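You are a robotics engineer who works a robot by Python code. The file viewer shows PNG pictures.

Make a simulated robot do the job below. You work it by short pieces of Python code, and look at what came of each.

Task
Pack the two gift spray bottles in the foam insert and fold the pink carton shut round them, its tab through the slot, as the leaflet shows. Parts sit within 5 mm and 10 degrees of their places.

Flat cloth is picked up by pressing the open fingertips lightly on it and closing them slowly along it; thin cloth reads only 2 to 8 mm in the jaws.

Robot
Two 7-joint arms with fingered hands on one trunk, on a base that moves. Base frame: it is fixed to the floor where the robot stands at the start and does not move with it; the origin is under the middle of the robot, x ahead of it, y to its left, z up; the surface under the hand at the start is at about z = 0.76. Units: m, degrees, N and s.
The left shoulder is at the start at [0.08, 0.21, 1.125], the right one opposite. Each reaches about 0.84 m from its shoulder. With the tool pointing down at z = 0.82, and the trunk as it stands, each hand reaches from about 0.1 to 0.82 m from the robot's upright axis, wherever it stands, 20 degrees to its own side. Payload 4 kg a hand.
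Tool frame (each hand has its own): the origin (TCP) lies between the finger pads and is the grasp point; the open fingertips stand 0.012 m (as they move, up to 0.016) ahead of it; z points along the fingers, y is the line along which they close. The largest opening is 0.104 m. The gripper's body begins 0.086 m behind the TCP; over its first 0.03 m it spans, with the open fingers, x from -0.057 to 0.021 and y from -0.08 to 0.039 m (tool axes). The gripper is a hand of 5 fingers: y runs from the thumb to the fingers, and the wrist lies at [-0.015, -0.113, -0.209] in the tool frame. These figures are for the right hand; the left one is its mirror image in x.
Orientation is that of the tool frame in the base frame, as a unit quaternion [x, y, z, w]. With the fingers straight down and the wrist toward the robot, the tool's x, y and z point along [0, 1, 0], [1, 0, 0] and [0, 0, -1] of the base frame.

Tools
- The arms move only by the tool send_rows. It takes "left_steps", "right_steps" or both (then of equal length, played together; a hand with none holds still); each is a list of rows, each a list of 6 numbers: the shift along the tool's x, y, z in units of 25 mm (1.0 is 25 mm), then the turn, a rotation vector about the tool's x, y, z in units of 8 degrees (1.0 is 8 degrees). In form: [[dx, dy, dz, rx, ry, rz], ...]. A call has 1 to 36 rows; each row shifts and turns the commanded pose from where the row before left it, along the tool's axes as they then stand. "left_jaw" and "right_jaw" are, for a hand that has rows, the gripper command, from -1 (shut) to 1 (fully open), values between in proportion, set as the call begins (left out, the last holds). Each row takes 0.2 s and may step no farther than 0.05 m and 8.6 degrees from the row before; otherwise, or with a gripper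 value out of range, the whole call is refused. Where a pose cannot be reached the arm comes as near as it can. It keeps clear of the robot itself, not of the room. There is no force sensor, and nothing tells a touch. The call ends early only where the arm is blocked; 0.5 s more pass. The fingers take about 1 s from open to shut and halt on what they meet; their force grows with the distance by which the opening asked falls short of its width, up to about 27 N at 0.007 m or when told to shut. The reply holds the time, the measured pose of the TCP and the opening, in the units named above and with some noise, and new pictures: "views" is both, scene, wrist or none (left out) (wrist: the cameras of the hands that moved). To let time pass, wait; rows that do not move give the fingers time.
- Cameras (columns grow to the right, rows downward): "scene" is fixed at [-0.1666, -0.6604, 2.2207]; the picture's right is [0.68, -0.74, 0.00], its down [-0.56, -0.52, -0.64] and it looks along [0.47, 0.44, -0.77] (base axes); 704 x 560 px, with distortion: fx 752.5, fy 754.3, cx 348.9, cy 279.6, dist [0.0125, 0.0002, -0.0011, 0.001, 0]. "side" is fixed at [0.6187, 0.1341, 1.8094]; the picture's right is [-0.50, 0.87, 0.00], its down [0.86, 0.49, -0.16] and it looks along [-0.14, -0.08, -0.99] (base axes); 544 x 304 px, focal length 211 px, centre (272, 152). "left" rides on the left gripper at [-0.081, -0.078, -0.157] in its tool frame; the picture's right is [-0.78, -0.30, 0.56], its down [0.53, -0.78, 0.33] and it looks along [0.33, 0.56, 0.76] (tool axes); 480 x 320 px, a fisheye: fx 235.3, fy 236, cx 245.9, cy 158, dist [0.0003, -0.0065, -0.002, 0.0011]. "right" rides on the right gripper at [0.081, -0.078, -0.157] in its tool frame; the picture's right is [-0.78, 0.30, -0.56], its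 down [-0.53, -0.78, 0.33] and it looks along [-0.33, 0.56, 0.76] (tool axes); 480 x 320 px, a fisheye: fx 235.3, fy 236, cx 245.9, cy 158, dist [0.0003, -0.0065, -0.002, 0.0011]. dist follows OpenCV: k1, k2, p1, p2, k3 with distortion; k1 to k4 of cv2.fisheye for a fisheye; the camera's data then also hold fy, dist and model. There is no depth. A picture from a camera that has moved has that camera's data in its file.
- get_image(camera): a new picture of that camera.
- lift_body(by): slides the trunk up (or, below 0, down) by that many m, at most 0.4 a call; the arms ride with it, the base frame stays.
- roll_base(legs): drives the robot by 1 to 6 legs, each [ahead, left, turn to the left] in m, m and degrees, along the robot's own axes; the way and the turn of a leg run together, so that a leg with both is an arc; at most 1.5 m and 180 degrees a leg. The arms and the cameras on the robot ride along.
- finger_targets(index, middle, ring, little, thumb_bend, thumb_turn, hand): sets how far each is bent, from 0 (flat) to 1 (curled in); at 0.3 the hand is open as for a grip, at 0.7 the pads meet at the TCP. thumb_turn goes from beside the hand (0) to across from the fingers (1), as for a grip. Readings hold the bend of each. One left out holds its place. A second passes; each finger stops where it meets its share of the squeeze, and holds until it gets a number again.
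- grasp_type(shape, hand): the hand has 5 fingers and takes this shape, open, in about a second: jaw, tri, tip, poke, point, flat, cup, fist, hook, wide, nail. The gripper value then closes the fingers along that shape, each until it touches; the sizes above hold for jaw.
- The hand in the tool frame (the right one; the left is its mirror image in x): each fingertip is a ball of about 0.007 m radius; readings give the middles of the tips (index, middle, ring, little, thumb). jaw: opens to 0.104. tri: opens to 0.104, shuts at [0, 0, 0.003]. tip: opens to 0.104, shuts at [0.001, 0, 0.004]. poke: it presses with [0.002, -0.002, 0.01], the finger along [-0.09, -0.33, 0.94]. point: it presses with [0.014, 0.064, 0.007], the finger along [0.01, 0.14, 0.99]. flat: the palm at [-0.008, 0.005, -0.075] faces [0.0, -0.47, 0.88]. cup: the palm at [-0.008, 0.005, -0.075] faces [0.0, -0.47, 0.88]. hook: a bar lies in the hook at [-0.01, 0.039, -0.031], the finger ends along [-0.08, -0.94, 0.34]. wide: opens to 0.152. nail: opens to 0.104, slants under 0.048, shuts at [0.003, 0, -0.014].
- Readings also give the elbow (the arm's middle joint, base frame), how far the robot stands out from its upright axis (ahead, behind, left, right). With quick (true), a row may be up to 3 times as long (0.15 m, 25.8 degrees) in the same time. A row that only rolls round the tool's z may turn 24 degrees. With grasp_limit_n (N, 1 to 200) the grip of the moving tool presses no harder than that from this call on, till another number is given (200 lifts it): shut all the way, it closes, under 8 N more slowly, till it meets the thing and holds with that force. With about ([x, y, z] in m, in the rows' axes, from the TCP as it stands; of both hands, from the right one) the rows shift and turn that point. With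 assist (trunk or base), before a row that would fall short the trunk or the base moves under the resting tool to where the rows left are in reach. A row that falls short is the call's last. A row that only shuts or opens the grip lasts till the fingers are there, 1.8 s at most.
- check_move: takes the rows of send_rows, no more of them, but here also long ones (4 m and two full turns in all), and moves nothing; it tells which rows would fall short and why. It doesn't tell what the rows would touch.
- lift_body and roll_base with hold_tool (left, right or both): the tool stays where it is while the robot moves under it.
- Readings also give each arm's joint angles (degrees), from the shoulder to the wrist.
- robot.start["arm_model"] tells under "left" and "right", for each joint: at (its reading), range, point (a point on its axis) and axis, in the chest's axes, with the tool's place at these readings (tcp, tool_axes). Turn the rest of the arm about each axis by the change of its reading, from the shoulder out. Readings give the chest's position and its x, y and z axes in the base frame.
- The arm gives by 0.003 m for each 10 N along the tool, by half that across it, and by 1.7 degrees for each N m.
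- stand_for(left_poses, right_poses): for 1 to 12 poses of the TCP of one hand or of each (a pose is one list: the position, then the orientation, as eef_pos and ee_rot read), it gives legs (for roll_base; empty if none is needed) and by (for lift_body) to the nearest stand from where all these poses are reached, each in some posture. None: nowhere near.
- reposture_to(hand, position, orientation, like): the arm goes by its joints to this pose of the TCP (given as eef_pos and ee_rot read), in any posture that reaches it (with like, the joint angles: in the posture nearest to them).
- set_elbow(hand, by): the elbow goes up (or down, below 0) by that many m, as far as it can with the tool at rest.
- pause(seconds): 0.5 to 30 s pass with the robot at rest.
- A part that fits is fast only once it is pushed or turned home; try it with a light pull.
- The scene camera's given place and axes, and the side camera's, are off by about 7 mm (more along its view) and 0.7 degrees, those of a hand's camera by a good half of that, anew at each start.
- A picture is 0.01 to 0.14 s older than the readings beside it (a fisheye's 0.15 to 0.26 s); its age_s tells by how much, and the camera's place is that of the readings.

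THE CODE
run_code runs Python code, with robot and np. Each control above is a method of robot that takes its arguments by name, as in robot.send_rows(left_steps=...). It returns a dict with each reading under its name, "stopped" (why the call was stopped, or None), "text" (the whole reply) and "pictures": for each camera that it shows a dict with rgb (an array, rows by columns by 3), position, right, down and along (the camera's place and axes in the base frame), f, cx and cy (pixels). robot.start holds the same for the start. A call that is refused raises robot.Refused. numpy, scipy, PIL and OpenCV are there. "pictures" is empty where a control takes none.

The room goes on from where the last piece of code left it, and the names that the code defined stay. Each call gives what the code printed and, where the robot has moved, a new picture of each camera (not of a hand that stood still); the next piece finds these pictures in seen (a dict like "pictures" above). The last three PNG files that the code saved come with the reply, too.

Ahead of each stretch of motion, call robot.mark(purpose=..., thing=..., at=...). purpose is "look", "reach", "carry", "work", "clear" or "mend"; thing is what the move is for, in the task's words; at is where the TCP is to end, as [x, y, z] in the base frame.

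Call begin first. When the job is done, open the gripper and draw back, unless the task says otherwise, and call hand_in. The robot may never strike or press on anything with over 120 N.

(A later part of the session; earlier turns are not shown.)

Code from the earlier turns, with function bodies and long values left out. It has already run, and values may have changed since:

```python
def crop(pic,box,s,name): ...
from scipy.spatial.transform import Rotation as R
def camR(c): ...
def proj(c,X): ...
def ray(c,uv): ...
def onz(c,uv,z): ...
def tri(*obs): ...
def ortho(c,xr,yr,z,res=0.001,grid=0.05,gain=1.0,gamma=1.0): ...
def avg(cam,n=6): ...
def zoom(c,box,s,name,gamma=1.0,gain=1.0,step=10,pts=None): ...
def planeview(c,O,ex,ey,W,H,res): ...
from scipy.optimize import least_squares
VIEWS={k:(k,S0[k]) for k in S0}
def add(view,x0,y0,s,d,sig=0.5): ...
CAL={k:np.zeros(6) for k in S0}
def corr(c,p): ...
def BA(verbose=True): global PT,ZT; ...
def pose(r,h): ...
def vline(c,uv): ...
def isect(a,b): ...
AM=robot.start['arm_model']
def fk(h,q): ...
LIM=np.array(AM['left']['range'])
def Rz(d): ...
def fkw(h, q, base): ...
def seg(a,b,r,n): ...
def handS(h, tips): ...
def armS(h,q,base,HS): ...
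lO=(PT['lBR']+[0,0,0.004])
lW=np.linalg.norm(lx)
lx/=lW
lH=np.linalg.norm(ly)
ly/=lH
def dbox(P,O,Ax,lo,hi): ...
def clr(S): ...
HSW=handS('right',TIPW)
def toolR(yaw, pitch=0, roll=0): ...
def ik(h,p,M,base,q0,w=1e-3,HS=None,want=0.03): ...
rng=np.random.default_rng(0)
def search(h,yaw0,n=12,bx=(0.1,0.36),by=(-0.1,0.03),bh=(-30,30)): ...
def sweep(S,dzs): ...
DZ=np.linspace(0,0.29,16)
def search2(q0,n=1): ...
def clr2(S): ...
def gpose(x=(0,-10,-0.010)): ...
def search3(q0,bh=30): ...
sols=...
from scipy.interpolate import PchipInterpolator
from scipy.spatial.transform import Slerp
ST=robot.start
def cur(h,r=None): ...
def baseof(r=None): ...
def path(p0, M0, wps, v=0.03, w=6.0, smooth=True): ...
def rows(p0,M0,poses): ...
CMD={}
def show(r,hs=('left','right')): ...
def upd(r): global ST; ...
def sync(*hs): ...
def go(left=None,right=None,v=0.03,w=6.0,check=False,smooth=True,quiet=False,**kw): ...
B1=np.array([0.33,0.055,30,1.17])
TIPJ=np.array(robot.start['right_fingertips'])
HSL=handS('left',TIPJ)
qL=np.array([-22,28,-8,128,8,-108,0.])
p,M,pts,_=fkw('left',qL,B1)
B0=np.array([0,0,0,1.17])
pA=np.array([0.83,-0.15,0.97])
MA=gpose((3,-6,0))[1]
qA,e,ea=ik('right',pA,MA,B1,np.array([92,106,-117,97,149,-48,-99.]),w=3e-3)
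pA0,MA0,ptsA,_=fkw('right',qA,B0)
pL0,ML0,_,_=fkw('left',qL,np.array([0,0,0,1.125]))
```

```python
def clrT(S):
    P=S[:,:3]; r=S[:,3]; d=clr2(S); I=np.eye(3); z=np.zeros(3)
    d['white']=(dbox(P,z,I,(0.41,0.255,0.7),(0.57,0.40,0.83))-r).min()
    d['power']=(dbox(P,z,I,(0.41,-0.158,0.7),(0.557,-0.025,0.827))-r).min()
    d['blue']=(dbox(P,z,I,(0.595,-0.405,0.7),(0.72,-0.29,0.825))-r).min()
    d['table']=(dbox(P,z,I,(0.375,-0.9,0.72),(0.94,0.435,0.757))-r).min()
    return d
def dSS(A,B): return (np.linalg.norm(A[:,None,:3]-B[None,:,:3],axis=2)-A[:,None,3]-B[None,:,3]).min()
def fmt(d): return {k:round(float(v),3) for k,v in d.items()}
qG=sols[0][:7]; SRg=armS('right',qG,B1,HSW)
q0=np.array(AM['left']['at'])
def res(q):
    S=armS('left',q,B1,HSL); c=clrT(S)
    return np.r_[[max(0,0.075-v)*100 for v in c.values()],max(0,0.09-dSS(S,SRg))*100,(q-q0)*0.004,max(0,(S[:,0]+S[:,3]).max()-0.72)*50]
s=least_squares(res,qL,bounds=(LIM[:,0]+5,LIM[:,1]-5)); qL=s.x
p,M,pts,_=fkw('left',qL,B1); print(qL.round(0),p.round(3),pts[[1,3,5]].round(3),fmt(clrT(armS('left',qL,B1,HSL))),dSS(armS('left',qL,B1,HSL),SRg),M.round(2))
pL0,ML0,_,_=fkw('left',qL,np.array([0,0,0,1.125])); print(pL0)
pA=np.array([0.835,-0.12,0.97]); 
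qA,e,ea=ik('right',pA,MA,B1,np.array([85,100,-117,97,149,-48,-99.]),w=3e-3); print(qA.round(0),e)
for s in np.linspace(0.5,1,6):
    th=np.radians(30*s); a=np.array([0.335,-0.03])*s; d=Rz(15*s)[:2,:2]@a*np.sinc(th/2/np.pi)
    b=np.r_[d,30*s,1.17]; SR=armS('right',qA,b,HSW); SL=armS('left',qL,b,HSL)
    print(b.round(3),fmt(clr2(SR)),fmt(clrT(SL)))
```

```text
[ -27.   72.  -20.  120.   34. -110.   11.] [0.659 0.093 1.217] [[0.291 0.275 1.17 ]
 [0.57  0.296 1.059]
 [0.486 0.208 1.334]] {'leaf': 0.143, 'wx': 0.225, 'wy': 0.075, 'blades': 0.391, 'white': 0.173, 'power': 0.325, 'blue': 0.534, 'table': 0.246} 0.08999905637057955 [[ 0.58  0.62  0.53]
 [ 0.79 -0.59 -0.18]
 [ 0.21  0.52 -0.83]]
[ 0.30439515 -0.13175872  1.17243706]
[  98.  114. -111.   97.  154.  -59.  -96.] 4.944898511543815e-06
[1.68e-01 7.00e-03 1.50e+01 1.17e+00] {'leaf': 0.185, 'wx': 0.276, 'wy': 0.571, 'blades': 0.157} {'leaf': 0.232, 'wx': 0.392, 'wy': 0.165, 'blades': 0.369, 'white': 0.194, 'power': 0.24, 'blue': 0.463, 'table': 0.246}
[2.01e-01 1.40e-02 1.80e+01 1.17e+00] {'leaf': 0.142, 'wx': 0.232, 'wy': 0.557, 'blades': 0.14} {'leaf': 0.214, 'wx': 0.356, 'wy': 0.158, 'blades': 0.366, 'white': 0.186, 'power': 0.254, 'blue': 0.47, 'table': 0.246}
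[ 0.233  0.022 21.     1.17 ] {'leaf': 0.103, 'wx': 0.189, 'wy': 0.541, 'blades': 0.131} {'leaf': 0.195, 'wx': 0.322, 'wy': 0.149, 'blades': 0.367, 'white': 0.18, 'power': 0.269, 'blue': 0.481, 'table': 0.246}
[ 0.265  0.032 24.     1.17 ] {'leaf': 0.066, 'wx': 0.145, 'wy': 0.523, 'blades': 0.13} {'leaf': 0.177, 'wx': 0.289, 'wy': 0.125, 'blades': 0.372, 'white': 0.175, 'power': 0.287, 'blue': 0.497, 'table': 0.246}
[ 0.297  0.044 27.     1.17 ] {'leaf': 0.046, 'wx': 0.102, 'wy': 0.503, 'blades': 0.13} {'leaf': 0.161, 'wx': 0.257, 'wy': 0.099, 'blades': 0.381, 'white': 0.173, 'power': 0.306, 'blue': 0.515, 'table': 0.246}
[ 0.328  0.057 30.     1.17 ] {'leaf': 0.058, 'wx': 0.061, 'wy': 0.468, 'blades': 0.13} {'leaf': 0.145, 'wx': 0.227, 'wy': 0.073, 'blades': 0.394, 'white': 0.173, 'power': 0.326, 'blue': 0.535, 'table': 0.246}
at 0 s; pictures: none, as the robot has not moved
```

```python
qL=np.array([-27,68,-10,120,15,-110,5.])
print(fmt(clrT(armS('left',qL,B1,HSL))),dSS(armS('left',qL,B1,HSL),SRg))
robot.mark(purpose='reach',thing='foam insert',at=[0.869,0.265,0.754])
upd(robot.lift_body(by=0.045)); show(ST)
b=baseof()
pA0,MA0,_,_=fkw('right',qA,b)
upd(robot.grasp_type(shape='wide',hand='right')); print(ST['right_fingertips'],ST['right_bend'])
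upd(robot.reposture_to(hand='right',position=pA0.tolist(),orientation=R.from_matrix(MA0).as_quat().tolist(),like=qA.tolist())); show(ST)
sync('left','right')
pL0,ML0,_,_=fkw('left',qL,baseof())
go(left=[(pL0,ML0)],v=0.04,w=8)
print(fmt(clrT(armS('left',ST['left_joint angles'],B1,HSL))))
```

```text
{'leaf': 0.141, 'wx': 0.175, 'wy': 0.077, 'blades': 0.384, 'white': 0.158, 'power': 0.313, 'blue': 0.55, 'table': 0.231} 0.17463032192595423
t 1.2 stopped None base [ 0.004 -0.     0.     1.167]
left [0.559, 0.231, 1.0795] [0.707, 0.707, -0.001, -0.001] gap 0.1039 q [19.5, 63.9, -18.0, 93.3, 21.9, -115.6, 10.9] elbow [0.3258, 0.3035, 1.0209]
right [0.487, -0.2388, 1.0583] [0.707, 0.707, 0.0, 0.0] gap 0.1037 q [39.4, 62.5, -36.1, 110.3, 41.7, -115.7, 26.4] elbow [0.2723, -0.3823, 1.0156]
[[0.0054, 0.0821, -0.0132], [-0.0098, 0.0812, -0.0111], [-0.0282, 0.0787, -0.0141], [-0.0442, 0.0716, -0.0324], [0.0005, -0.0835, -0.0144]] [0.14, 0.17, 0.16, 0.07, 0.0, 1.0]
Traceback (most recent call last):
  File "code16", line 9, in <module>
    upd(robot.reposture_to(hand='right',position=pA0.tolist(),orientation=R.from_matrix(MA0).as_quat().tolist(),like=qA.tolist())); show(ST)
        ~~~~~~~~~~~~~~~~~~^^^^^^^^^^^^^^^^^^^^^^^^^^^^^^^^^^^^^^^^^^^^^^^^^^^^^^^^^^^^^^^^^^^^^^^^^^^^^^^^^^^^^^^^^^^^^^^^^^^^^^^
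Refused: it found no way there; nothing moved
at 2 s; pictures: scene, right, left, side
```

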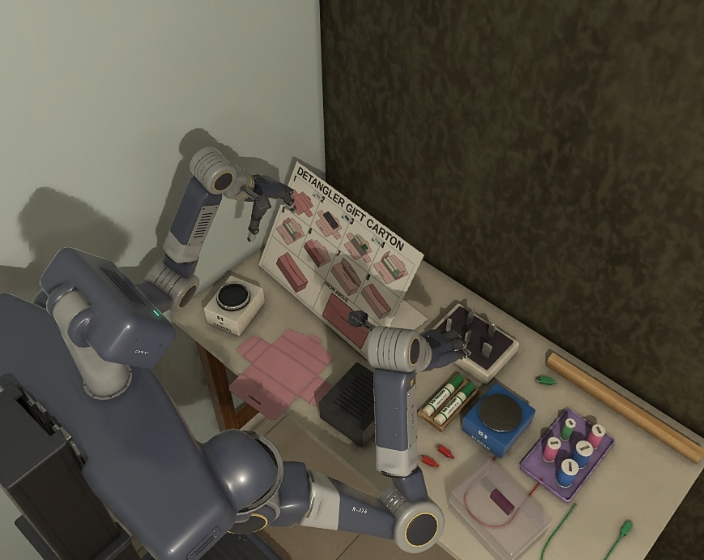

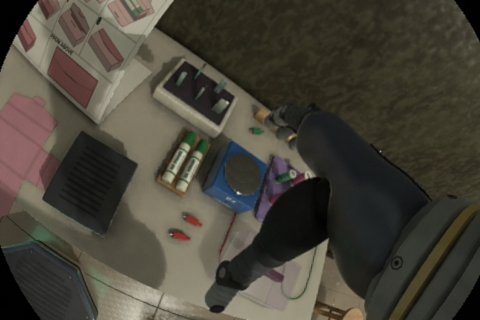

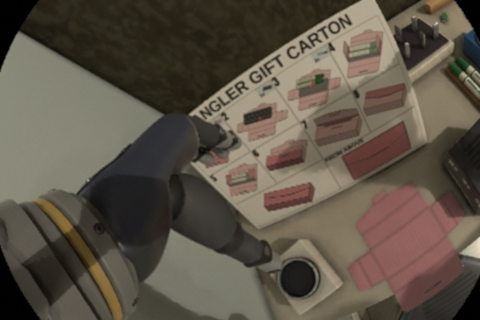

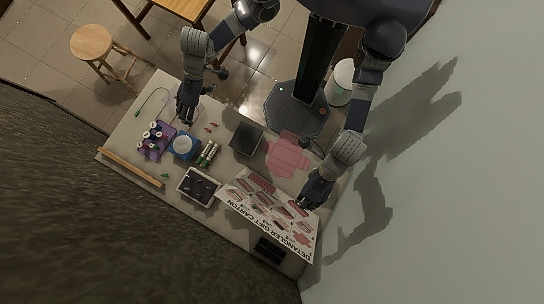

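```python
sync('left','right'); b=baseof()
q0=np.array(ST['right_joint angles'])
for s in np.linspace(0,1,6):
    p,M,pts,_=fkw('right',q0+(qA-q0)*s,b); print(p.round(3),pts[3].round(3))
go(right=[(pA0,MA0)],v=0.04,w=8,check=True);
def swivel_family(h,p,M,base,n=60):
    out=[]
    for _ in range(n):
        q,e,ea=ik(h,p,M,base,rng.uniform(LIM[:,0],LIM[:,1]),w=1e-4)
        if e<0.001 and ea<0.3: out.append(q)
    return out
F=[q for q in swivel_family('right',pA,MA,B1) if q[1]>0 and q[5]<0]
for q in sorted(F,key=lambda q:q[1]): print(q.round(0),fkw('right',q,B1)[2][3].round(3),fmt(clr2(armS('right',q,B1,HSW))))
```

```text
[ 0.484 -0.239  1.06 ] [ 0.273 -0.383  1.015]
[ 0.47  -0.244  1.048] [ 0.246 -0.44   1.067]
[ 0.44  -0.264  1.018] [ 0.2   -0.482  1.124]
[ 0.402 -0.293  0.991] [ 0.142 -0.504  1.182]
[ 0.373 -0.332  0.974] [ 0.08  -0.502  1.24 ]
[ 0.353 -0.404  0.967] [ 0.025 -0.477  1.296]
9 rows every row is in reach
right fingertips at the last pose, as now bent (base frame): [[0.38, -0.327, 0.98], [0.395, -0.335, 0.981], [0.409, -0.343, 0.985], [0.419, -0.356, 1.004], [0.317, -0.479, 0.982]]
[  84.   52.  -43.   97.   86. -115.  -66.] [ 0.624 -0.281  0.975] {'leaf': 0.061, 'wx': 0.058, 'wy': 0.47, 'blades': 0.104}
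[  84.   52.  -43.   97.   86. -115.  -66.] [ 0.624 -0.281  0.975] {'leaf': 0.061, 'wx': 0.058, 'wy': 0.47, 'blades': 0.104}
[  84.   52.  -43.   97.   86. -115.  -66.] [ 0.624 -0.281  0.975] {'leaf': 0.061, 'wx': 0.058, 'wy': 0.47, 'blades': 0.104}
[  85.   53.  -45.   97.   87. -114.  -66.] [ 0.622 -0.286  0.979] {'leaf': 0.061, 'wx': 0.058, 'wy': 0.47, 'blades': 0.108}
[  88.   56.  -50.   97.   91. -110.  -65.] [ 0.615 -0.301  0.99 ] {'leaf': 0.061, 'wx': 0.058, 'wy': 0.47, 'blades': 0.122}
[  89.   56.  -51.   97.   91. -110.  -65.] [ 0.614 -0.304  0.993] {'leaf': 0.061, 'wx': 0.058, 'wy': 0.47, 'blades': 0.125}
[  90.   58.  -54.   97.   93. -107.  -66.] [ 0.61  -0.311  1.001] {'leaf': 0.061, 'wx': 0.058, 'wy': 0.47, 'blades': 0.13}
[  92.   60.  -57.   97.   95. -105.  -66.] [ 0.606 -0.322  1.012] {'leaf': 0.061, 'wx': 0.058, 'wy': 0.47, 'blades': 0.13}
[  94.   63.  -61.   97.   98. -101.  -66.] [ 0.6   -0.333  1.026] {'leaf': 0.061, 'wx': 0.058, 'wy': 0.47, 'blades': 0.13}
[102.  93. -91.  97. 128. -72. -78.] [ 0.576 -0.379  1.188] {'leaf': 0.061, 'wx': 0.059, 'wy': 0.47, 'blades': 0.13}
[   6.  101.   99.   97.  -86. -115. -166.] [0.76  0.051 1.234] {'leaf': 0.061, 'wx': 0.052, 'wy': 0.338, 'blades': 0.13}
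[   6.  104.  101.   97.  -89. -112. -166.] [0.758 0.047 1.249] {'leaf': 0.061, 'wx': 0.052, 'wy': 0.341, 'blades': 0.13}
[   7.  110.  107.   97.  -94. -107. -166.] [0.753 0.037 1.278] {'leaf': 0.061, 'wx': 0.052, 'wy': 0.348, 'blades': 0.13}
[  96.  118. -116.   97.  160.  -57. -101.] [ 0.592 -0.334  1.319] {'leaf': 0.061, 'wx': 0.059, 'wy': 0.47, 'blades': 0.13}
at 2 s; pictures: scene, side
```

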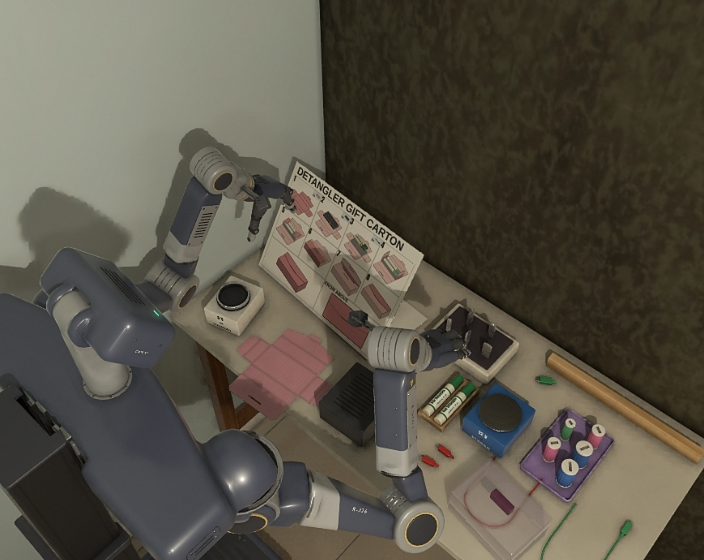

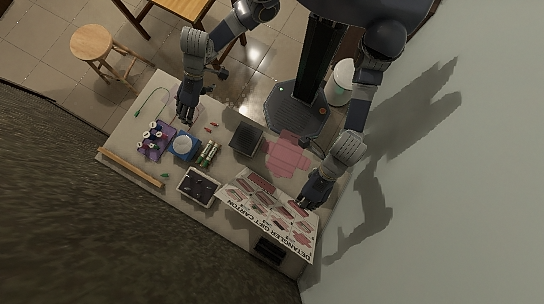

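```python
pL0,ML0,_,_=fkw('left',qL,baseof())
pl=go(left=[(pL0,ML0)],right=[(pA0,MA0)],v=0.04,w=7,check=True)
go(left=[(pL0,ML0)],right=[(pA0,MA0)],v=0.04,w=7)
print(fmt(clrT(armS('left',ST['left_joint angles'],B1,HSL))))
```

```text
10 rows every row is in reach
left fingertips at the last pose, as now bent (base frame): [[0.424, -0.117, 1.268], [0.436, -0.106, 1.269], [0.447, -0.093, 1.275], [0.446, -0.073, 1.289], [0.368, -0.042, 1.197]]
right fingertips at the last pose, as now bent (base frame): [[0.38, -0.326, 0.98], [0.395, -0.334, 0.981], [0.409, -0.343, 0.985], [0.419, -0.355, 1.004], [0.317, -0.479, 0.982]]
left 10 rows; err mm [ 0.6 -0.8  0.9] deg [-0.   0.1 -0.1]
right 10 rows; err mm [-0.2 -1.7 -1. ] deg [-0.1  0.  -0. ]
t 4.7 stopped None base [ 2.00e-03 -1.00e-03  0.00e+00  1.17e+00]
left [0.3996, -0.0777, 1.2345] [0.877, 0.347, 0.173, 0.283] gap 0.1039 q [7.5, 84.6, -40.8, 120.5, 43.6, -91.4, 38.1] elbow [0.3747, 0.2617, 1.1251]
right [0.3532, -0.406, 0.9664] [0.212, 0.976, -0.012, 0.051] gap 0.152 q [91.1, 57.8, -54.2, 97.4, 93.2, -107.0, -65.9] elbow [0.0577, -0.4566, 1.0003]
{'leaf': 0.193, 'wx': 0.178, 'wy': -0.088, 'blades': 0.447, 'white': 0.238, 'power': 0.423, 'blue': 0.608, 'table': 0.307}
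at 5 s; pictures: scene, right, left, side
```

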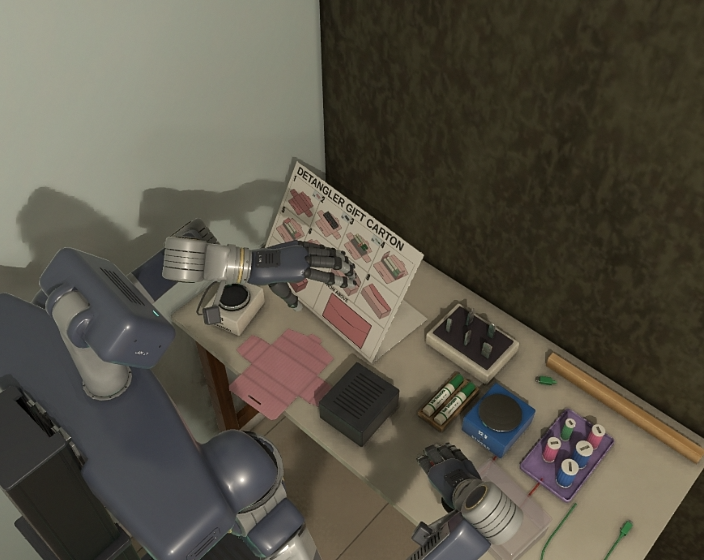

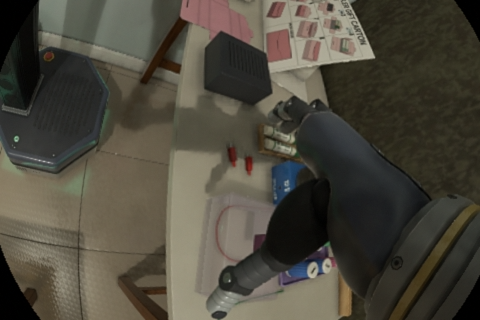

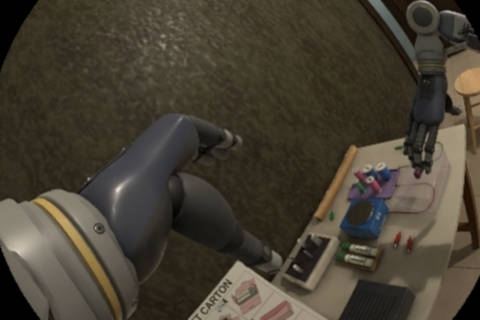

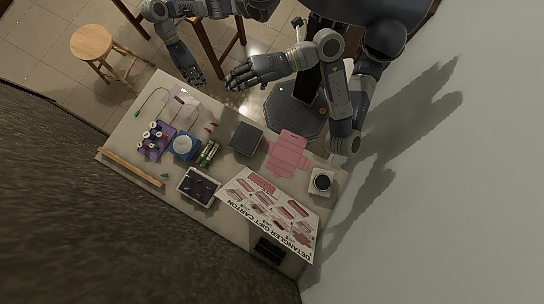

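```python
SN={}
def snap(tag,cams=('scene','side','left','right'),n=4):
    SN[tag]={k:avg(k,n) for k in cams}; SN[tag]['st']=ST
    return {k:corr(SN[tag][k],CAL[k]) for k in cams}
C1=snap('s1')
upd(robot.set_elbow(hand='left',by=-0.068)); show(ST,['left'])
print(fmt(clrT(armS('left',ST['left_joint angles'],B1,HSL))))
upd(robot.set_elbow(hand='right',by=0.22)); show(ST,['right']); print(ST['text'][:300])
print(fmt(clrT(armS('right',ST['right_joint angles'],B1,HSW))))
```

```text
t 5.9 stopped None base [ 0.002 -0.002  0.     1.169]
left [0.3986, -0.0771, 1.2341] [0.876, 0.348, 0.175, 0.284] gap 0.1039 q [-11.9, 71.9, -23.8, 120.9, 27.6, -104.6, 19.5] elbow [0.3517, 0.1571, 1.0583]
{'leaf': 0.156, 'wx': 0.178, 'wy': 0.002, 'blades': 0.446, 'white': 0.173, 'power': 0.386, 'blue': 0.607, 'table': 0.246}
t 7.7 stopped None base [ 0.002 -0.002  0.     1.172]
right [0.3534, -0.4064, 0.9665] [0.212, 0.976, -0.011, 0.05] gap 0.152 q [101.8, 97.5, -95.5, 97.2, 132.3, -68.7, -81.7] elbow [0.0034, -0.4964, 1.2133]
t: 7.7
left_eef_pos: [0.3984, -0.0774, 1.2344]
left_ee_rot: [0.876, 0.348, 0.175, 0.284]
left_finger_gap: 0.1039
left_shape: jaw
left_bend: [0.3, 0.3, 0.3, 0.3, 0.3, 0.97]
left_fingertips: [[-0.0063, 0.0584, 0.0031], [0.0109, 0.0593, 0.0043], [0.0277, 0.0594, 0.0013], [0.0428, 0.0573, -0.0192], [0.0
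{'leaf': 0.061, 'wx': 0.06, 'wy': 0.47, 'blades': 0.127, 'white': 0.405, 'power': 0.295, 'blue': 0.207, 'table': 0.215}
at 8 s; pictures: scene, side
```

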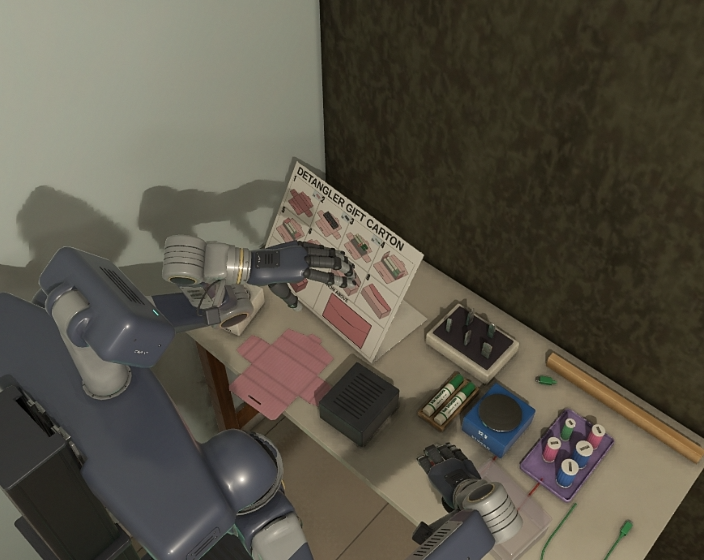

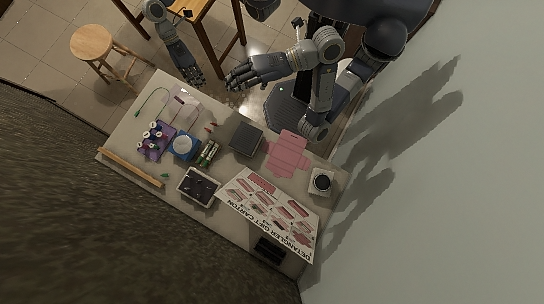

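```python
print(fkw('left',qL,baseof())[2][3])
upd(robot.set_elbow(hand='left',by=-0.022)); show(ST,['left'])
print(fmt(clrT(armS('left',ST['left_joint angles'],B1,HSL))))
r=robot.stand_for(right_poses=[list(gpose()[0])+list(R.from_matrix(gpose()[1]).as_quat())]); print(r['text'])
```

```text
[0.32231923 0.08781678 1.04209858]
t 8.7 stopped None base [ 0.002 -0.002  0.     1.17 ]
left [0.3985, -0.0771, 1.2343] [0.876, 0.348, 0.175, 0.284] gap 0.1039 q [-23.0, 68.4, -13.6, 120.9, 18.3, -109.0, 8.9] elbow [0.3339, 0.1051, 1.0432]
{'leaf': 0.143, 'wx': 0.178, 'wy': 0.057, 'blades': 0.401, 'white': 0.159, 'power': 0.33, 'blue': 0.569, 'table': 0.232}
legs: [[0.3, 0.075, 0.0], [0.0, 0.0, 30.0]]
by: -0.1
at 9 s; pictures: scene, side
```

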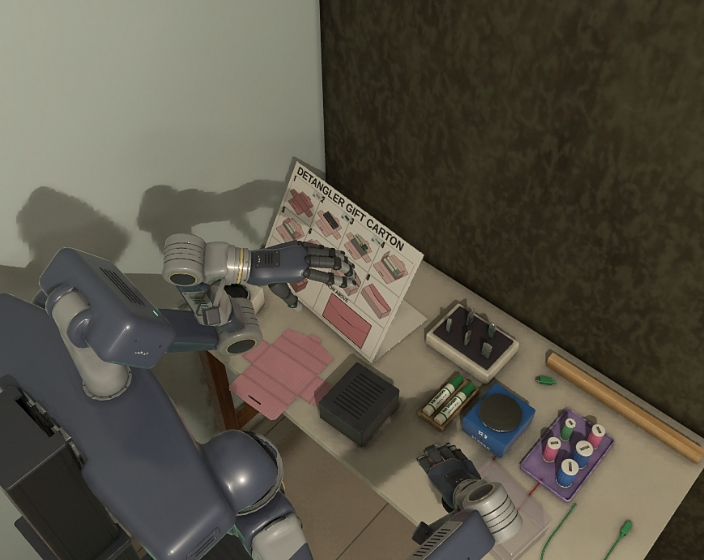

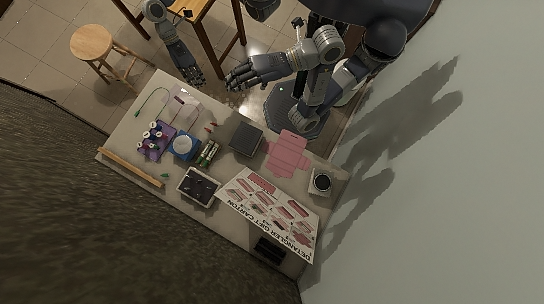

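```python
robot.mark(purpose='reach',thing='foam insert',at=[0.835,-0.12,0.97])
upd(robot.roll_base(legs=[[0.335,-0.03,30]])); show(ST); print(ST['robot x, y, heading'])
sync('left','right'); b=baseof()
print(fmt(clrT(armS('left',ST['left_joint angles'],b,HSL))),fmt(clrT(armS('right',ST['right_joint angles'],b,HSW))))
```

```text
t 11.5 stopped None base [ 0.33   0.058 30.093  1.17 ]
left [0.7114, 0.1916, 1.2331] [0.756, 0.563, 0.242, 0.23] gap 0.1039 q [-22.9, 68.4, -13.7, 120.8, 18.4, -108.8, 8.9] elbow [0.5574, 0.3195, 1.0396]
right [0.8356, -0.117, 0.966] [-0.049, 0.997, 0.003, 0.051] gap 0.152 q [101.8, 97.5, -95.2, 97.2, 132.3, -68.9, -81.5] elbow [0.5771, -0.3703, 1.2131]
[0.324, 0.0556, 29.8]
{'leaf': 0.143, 'wx': 0.178, 'wy': 0.053, 'blades': 0.404, 'white': 0.159, 'power': 0.333, 'blue': 0.573, 'table': 0.232} {'leaf': 0.06, 'wx': 0.059, 'wy': 0.466, 'blades': 0.129, 'white': 0.403, 'power': 0.296, 'blue': 0.21, 'table': 0.217}
at 12 s; pictures: scene, right, left, side
```

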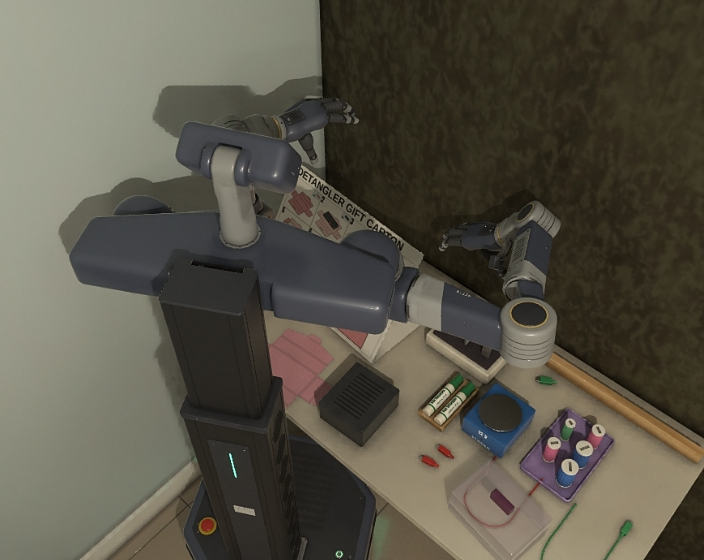

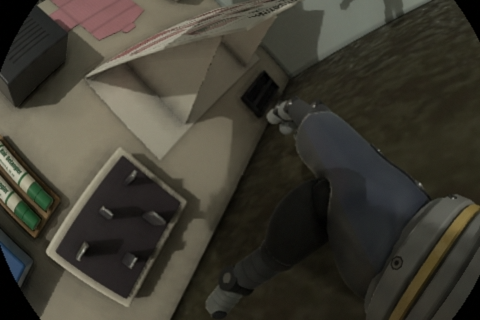

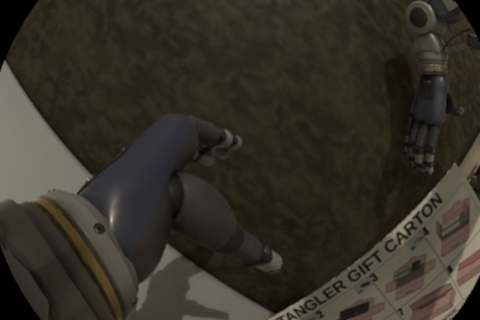

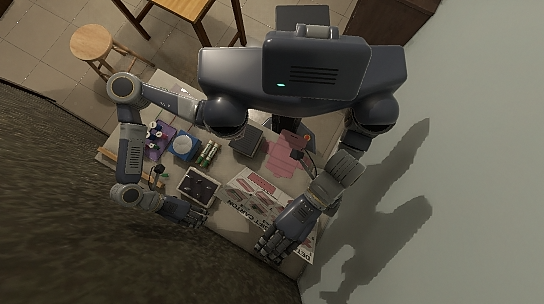

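```python
C2=snap('s2',n=6)
pts=[lO,lO+lH*ly,lO+lH*ly+lW*lx,lO+lW*lx,[0.785,-0.043,0.767],[0.937,0.432,0.757],[0.937,0.1,0.757],[0.937,-0.1,0.757],[0.8423,0.1996,0.775],[0.8485,0.3337,0.775],[0.9155,0.331,0.775],[0.9088,0.1933,0.775],PT['dFL'],PT['dNL'],PT['dFR'],PT['dNR']]
zoom(C2['right'],(60,0,340,200),5,'a.png',gain=1.8,gamma=0.7,pts=proj(C2['right'],np.array(pts)))
zoom(C2['right'],(0,0,240,320),4,'b.png',gain=1.6,gamma=0.8,pts=proj(C2['right'],np.array(pts)))
zoom(C2['right'],(225,55,305,130),12,'c.png',gain=2.5,gamma=0.6,step=5)
```

```text
at 12 s; pictures: a.png, b.png, c.png
```

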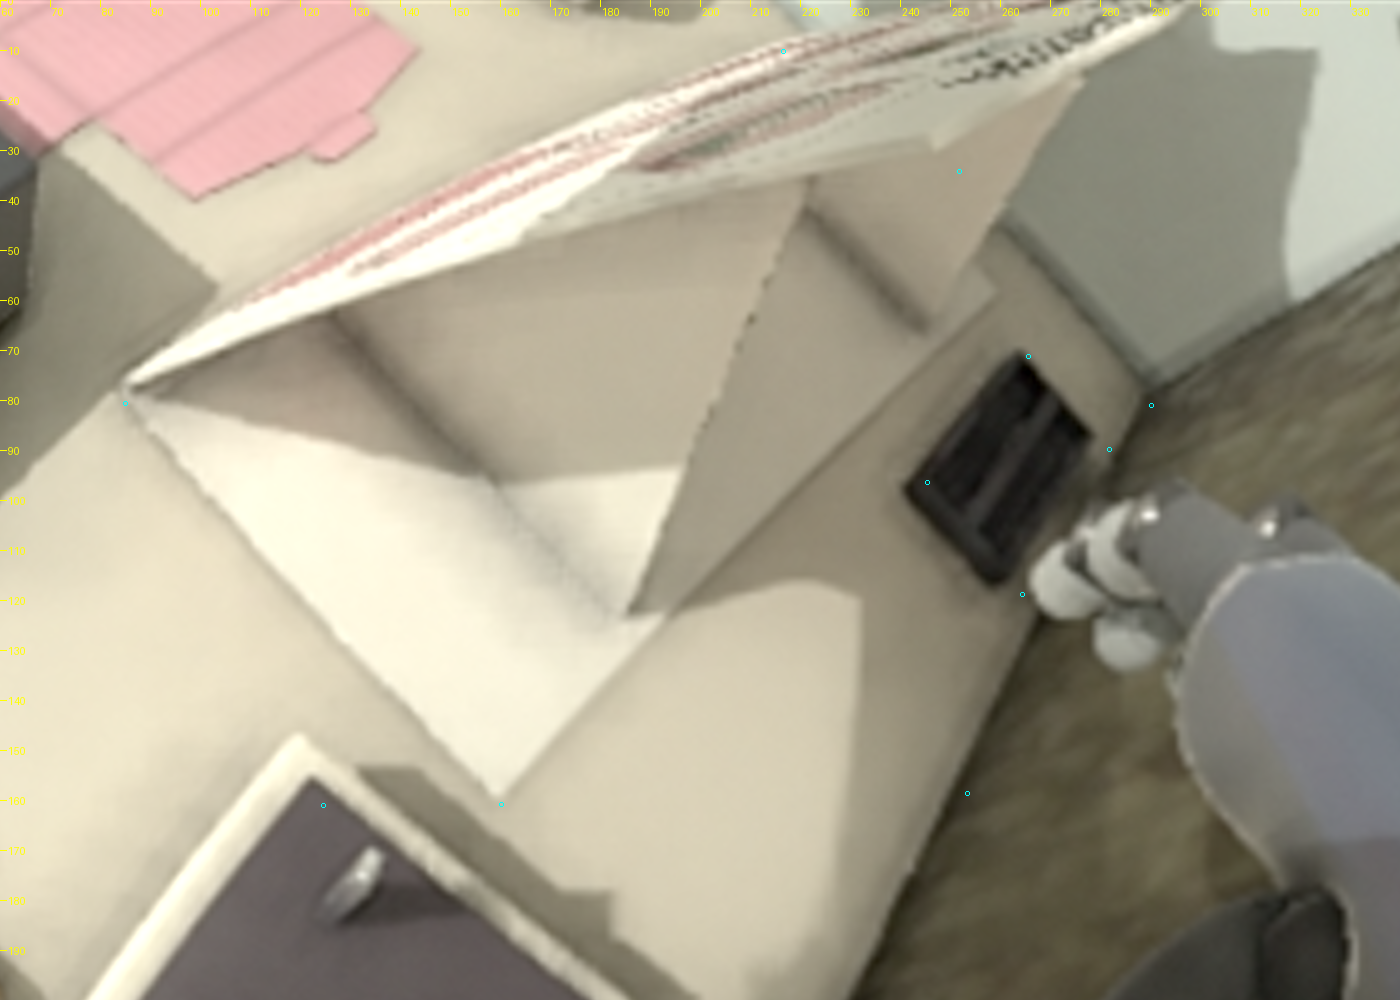

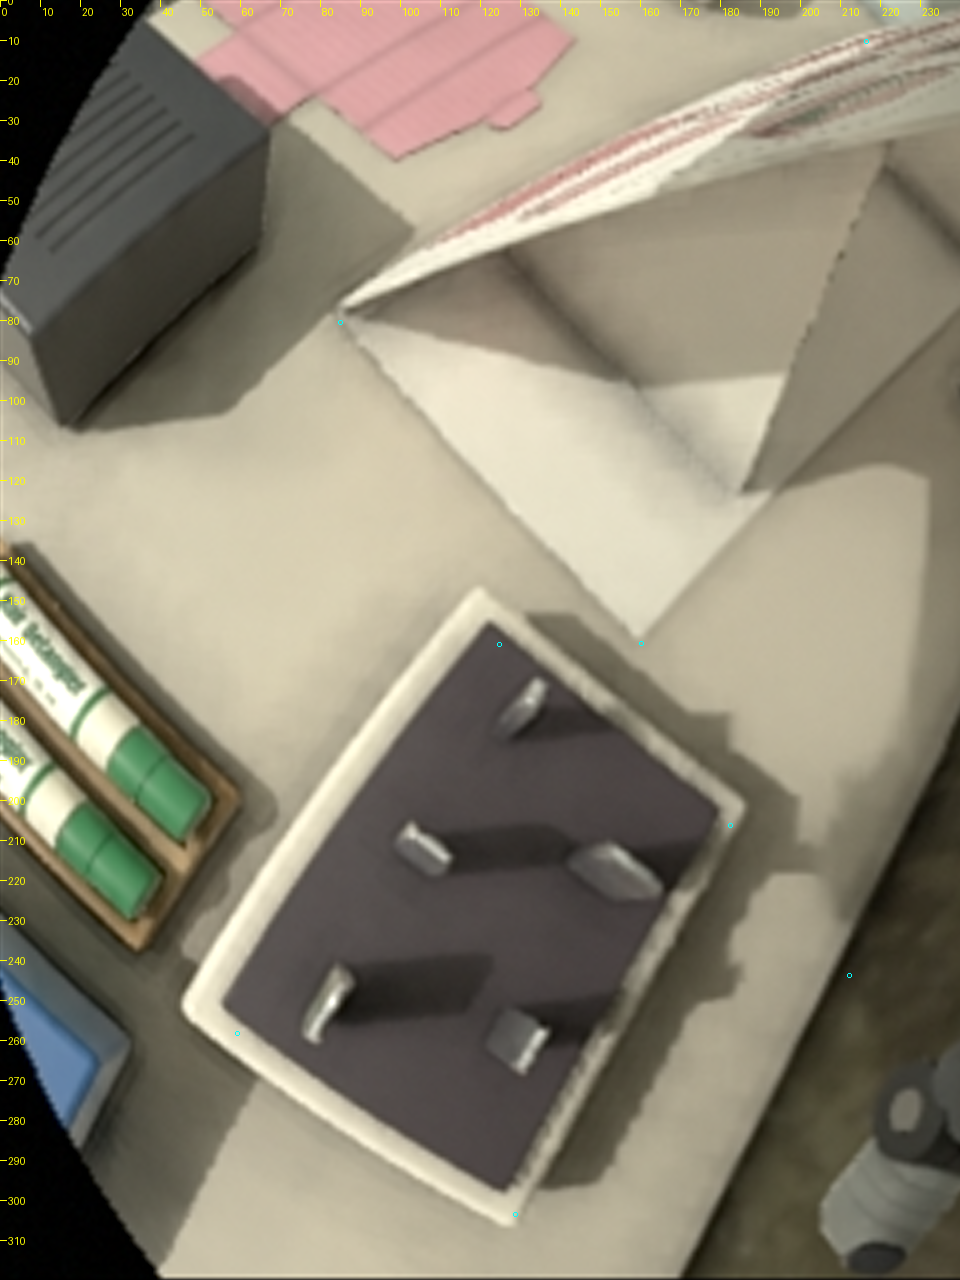

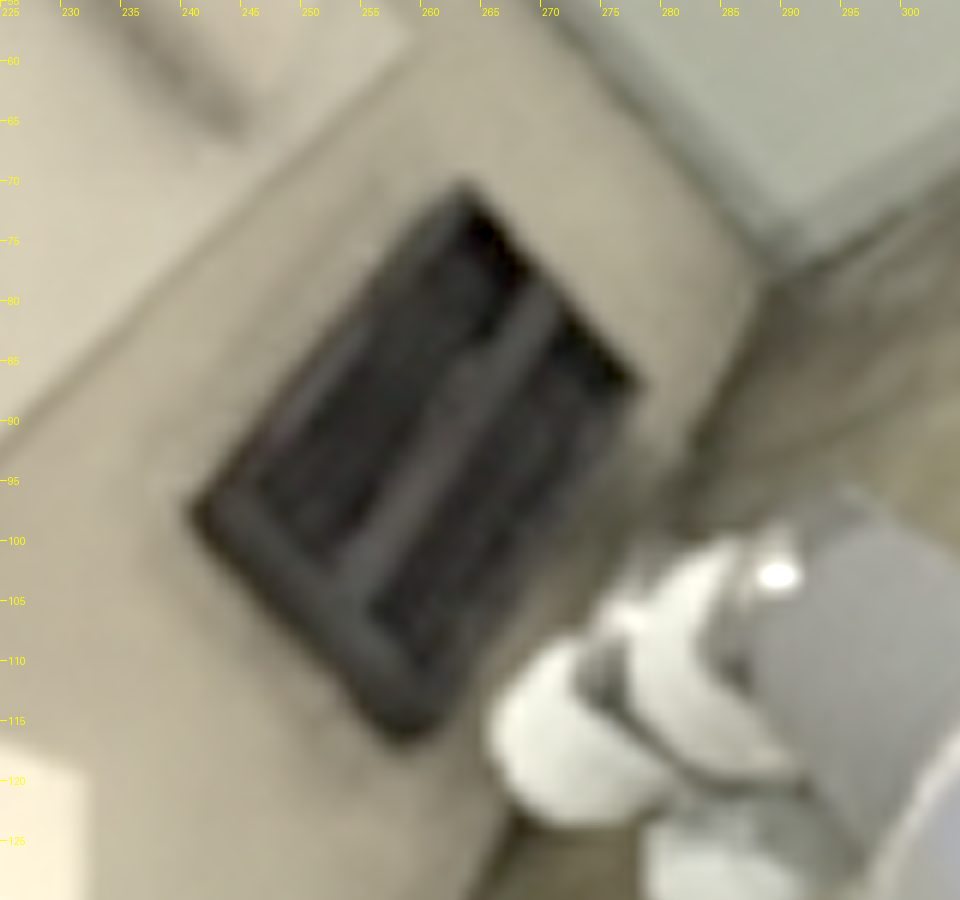

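```python
nm=list(PT); A=np.array([PT[n] for n in nm])
zoom(C1['right'],(165,0,385,180),6,'a.png',gain=1.6,gamma=0.8,pts=proj(C1['right'],A))
zoom(C1['left'],(200,130,480,320),5,'b.png',gain=1.6,gamma=0.8,pts=proj(C1['left'],A))
zoom(C2['left'],(260,0,480,320),4,'c.png',gain=2,gamma=0.7,pts=proj(C2['left'],A))
```

```text
at 12 s; pictures: a.png, b.png, c.png
```

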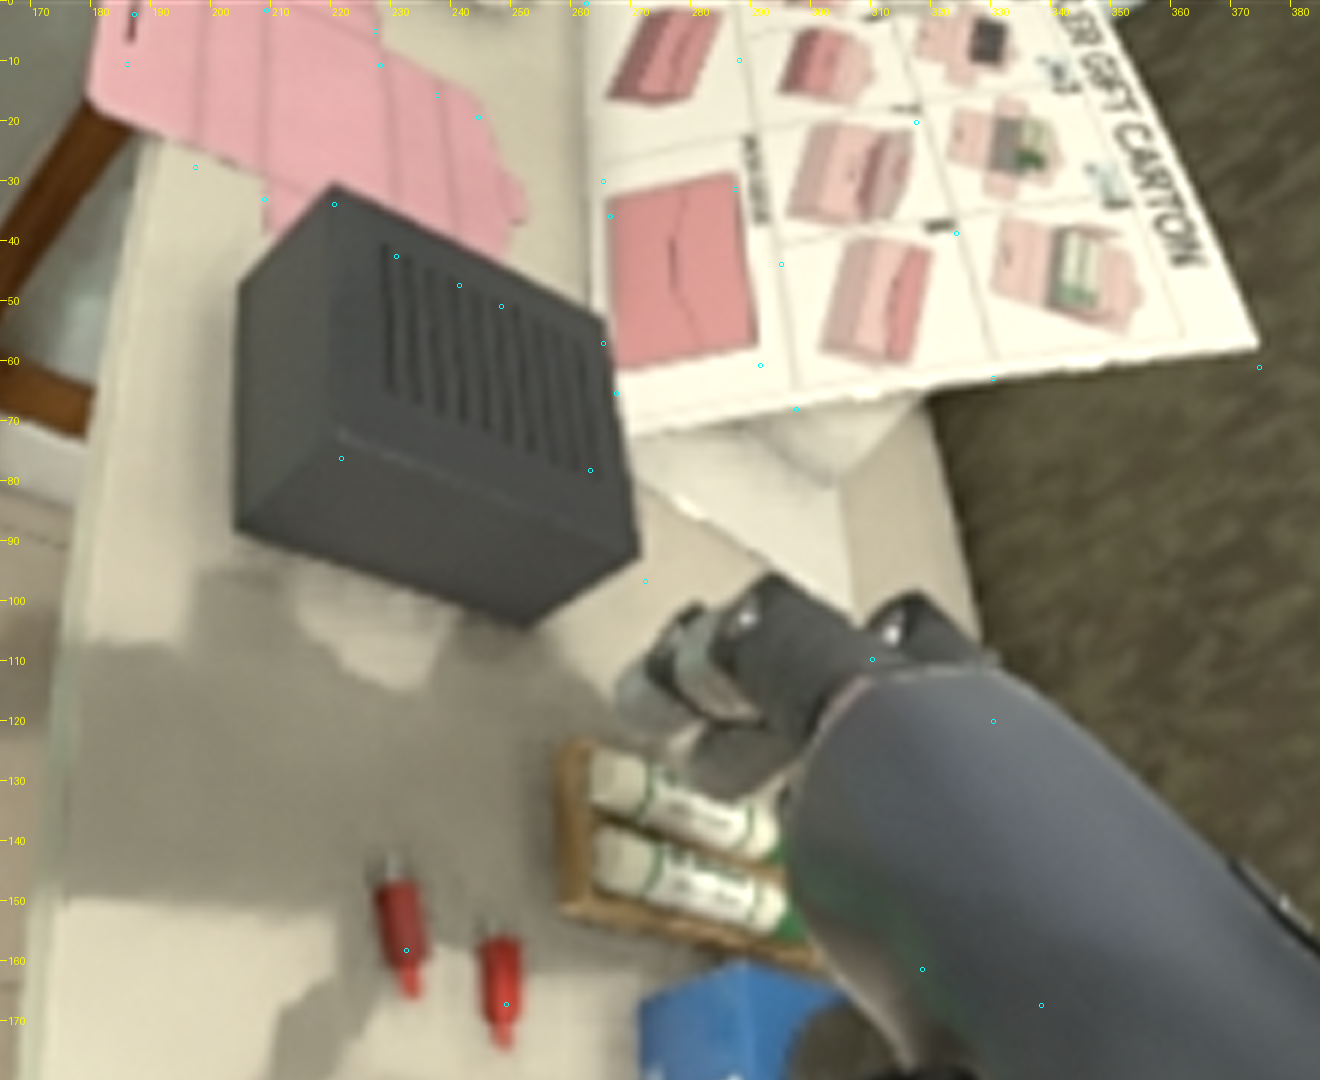

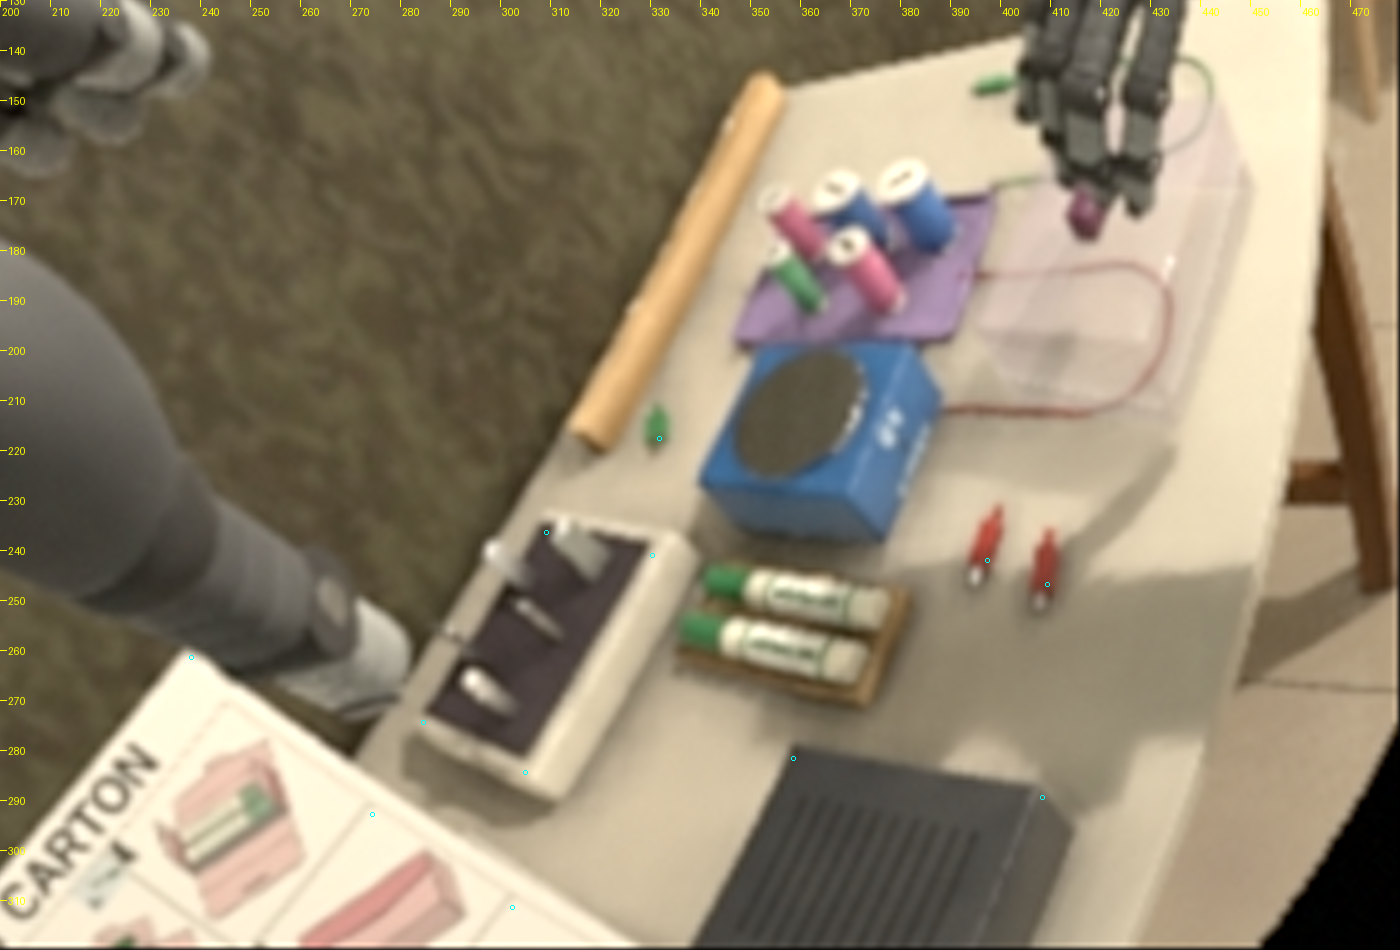

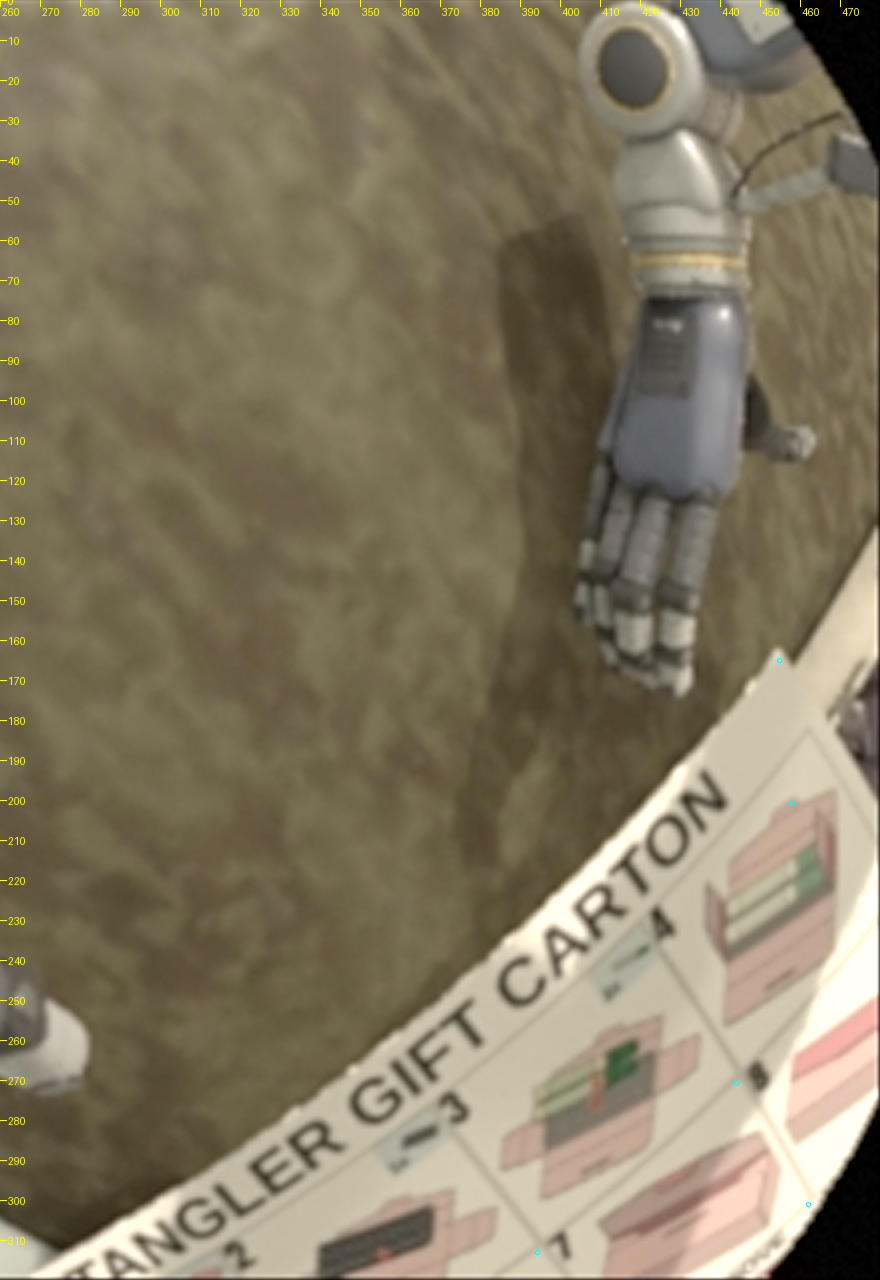

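```python
for t in ['s1','s2']:
    for h in ['left','right']: VIEWS[t+h]=(h,SN[t][h])
add('s2right',60,0,5,dict(cTL=(421,50),cTR=(194,200),cFR=(150,163),cBFR=(100,120),foot=(497,798),lTR=(933,150),tcorner=(1140,392)),0.6)
add('s2right',0,0,4,dict(dNL=(489,622),dFL=(718,812),dFR=(510,1193),dNR=(222,1003),pFL=(270,128),pFR=(35,335),pNL=(150,20)),0.6)
add('s2right',225,55,12,dict(iNLt=(465,178),iFLt=(645,385),iNRb=(183,515)),0.7)
add('side',240,225,16,dict(iNLt=(735,440),iFLt=(612,648),iNRb=(340,172)),0.7)
add('side',0,0,1,dict(tcorner=(295,280.5)),1.0)
add('scene',250,150,6,dict(foot=(1060,1012)),0.7); add('right',0,0,5.5,dict(foot=(862,330)),0.7)
add('s1right',165,0,6,dict(cSR=(131,42),cNR=(198,148),cBFL=(381,42),cTL=(479,94),pNL=(334,182),pFL=(602,320),pFR=(641,555),pNR=(340,432),rBL=(606,199),rTL=(735,171),rTR=(759,347),lTR=(1260,346),g34b=(780,246),g34a=(953,213),gRa=(993,355),k2=(402,928),k1=(502,980)),0.6)
add('s1left',200,130,5,dict(pFR=(790,745),pNR=(1040,785),dNR=(652,540),dNL=(523,756),k1=(985,547),k2=(1045,570),k3=(657,427),lTR=(189,647),gRa=(370,801)),0.6)
add('s2left',260,0,4,dict(lTR=(779,648),g34a=(731,1075),gMa=(533,1245)),0.6)
BA()
```

```text
cost 90.21795872659236 385 ZT 0.7645965034344863 0.00152582051107142
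[('left', 'dNR', array([1.3, 0.6])), ('right', 'gMc', array([-1.6,  0.3])), ('s2right', 'pNL', array([-10.4,  -8.2]))]
scene [-4.6 -3.2 -1.4] [0.37 0.08 0.43]
side [ 0.4 -1.3  8.8] [ 0.19 -0.08  0.39]
left [-3.2 -0.5 -9.2] [-0.56  0.34  0.15]
right [ 3.9 -3.1 -1. ] [-0.81 -0.4   0.1 ]
cBFL [0.4747 0.1865 0.7646] [0.9 1.  1.6]
cBFR [0.4871 0.0444 0.7644] [0.8 0.8 1.6]
cBNL [0.4079 0.1802 0.7645] [1.1 1.  1.6]
cBNR [0.4188 0.0394 0.7647] [0.9 0.9 1.6]
cFL [0.5107 0.188  0.7646] [1.  1.  1.6]
cFR [0.5224 0.0477 0.7645] [0.7 0.8 1.6]
cLF [0.4713 0.2156 0.7646] [1.  1.  1.6]
cLN [0.4075 0.2097 0.7646] [1.1 1.  1.6]
cNL [0.3748 0.1777 0.7645] [1.2 1.  1.6]
cNR [0.3856 0.0375 0.7647] [0.9 0.9 1.6]
cSL [0.3435 0.1236 0.7647] [1.1 1.  1.6]
cSR [0.3465 0.0851 0.7649] [1.  1.  1.6]
cTL [0.5377 0.1902 0.7645] [0.9 0.9 1.6]
cTR [0.5471 0.0489 0.7645] [0.9 0.8 1.6]
dFL [ 0.8378 -0.0946  0.807 ] [1.5 0.9 2.8]
dFR [ 0.84   -0.2477  0.8051] [1.5 0.7 2.8]
dNL [ 0.7347 -0.0934  0.8049] [0.9 0.7 2.3]
dNR [ 0.7342 -0.2471  0.8066] [1.  0.8 2.3]
foot [ 0.7835 -0.0436  0.7658] [1.5 1.5 3.6]
g12b [0.6695 0.2811 0.8446] [3.6 3.1 6.4]
g34a [0.6938 0.0766 0.9254] [1.4 0.9 2.2]
g34b [0.6505 0.0783 0.8508] [1.2 0.9 2.1]
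gMa [0.704  0.1778 0.9208] [2.3 1.2 3.7]
gMc [0.6138 0.1815 0.7765] [1.7 1.3 3.2]
gRa [ 0.6852 -0.0247  0.925 ] [1.3 0.7 1.9]
gRb [ 0.6412 -0.0208  0.8484] [1.1 0.8 2.1]
iFLt [0.909  0.329  0.7725] [2.4 4.7 4.5]
iNLt [0.8458 0.3324 0.772 ] [1.9 4.  4.1]
iNRb [0.8405 0.1981 0.7604] [1.7 3.7 4.4]
k1 [ 0.5277 -0.2893  0.7715] [0.9 0.7 2.2]
k2 [ 0.4858 -0.2788  0.7721] [0.9 0.7 2.1]
k3 [ 0.8234 -0.353   0.7723] [2.2 1.2 3.4]
lBL [0.6269 0.3879 0.772 ] [1.9 2.7 4.7]
lBR [ 0.5951 -0.0268  0.7644] [2.1 2.9 7.6]
lTL [0.7781 0.3793 1.0281] [2.  2.  2.4]
lTR [ 0.7449 -0.04    1.0264] [0.9 0.8 1.5]
pFL [ 0.5415 -0.0281  0.8317] [0.7 0.8 2. ]
pFR [ 0.5492 -0.1433  0.8317] [0.7 0.7 1.9]
pNL [ 0.4114 -0.0347  0.8294] [1.1 1.5 2.9]
pNR [ 0.4167 -0.153   0.8346] [0.7 0.7 1.9]
rBL [0.6138 0.1494 0.7775] [1.1 1.1 2.4]
rBR [0.6025 0.014  0.7781] [1.1 0.8 2.3]
rTL [0.6475 0.1464 0.8363] [1.3 1.1 2.2]
rTR [0.6366 0.0111 0.8368] [1.  0.8 1.9]
tcorner [0.9313 0.4304 0.7546] [2.8 6.8 5.2]
at 12 s; pictures: none, as the robot has not moved
```

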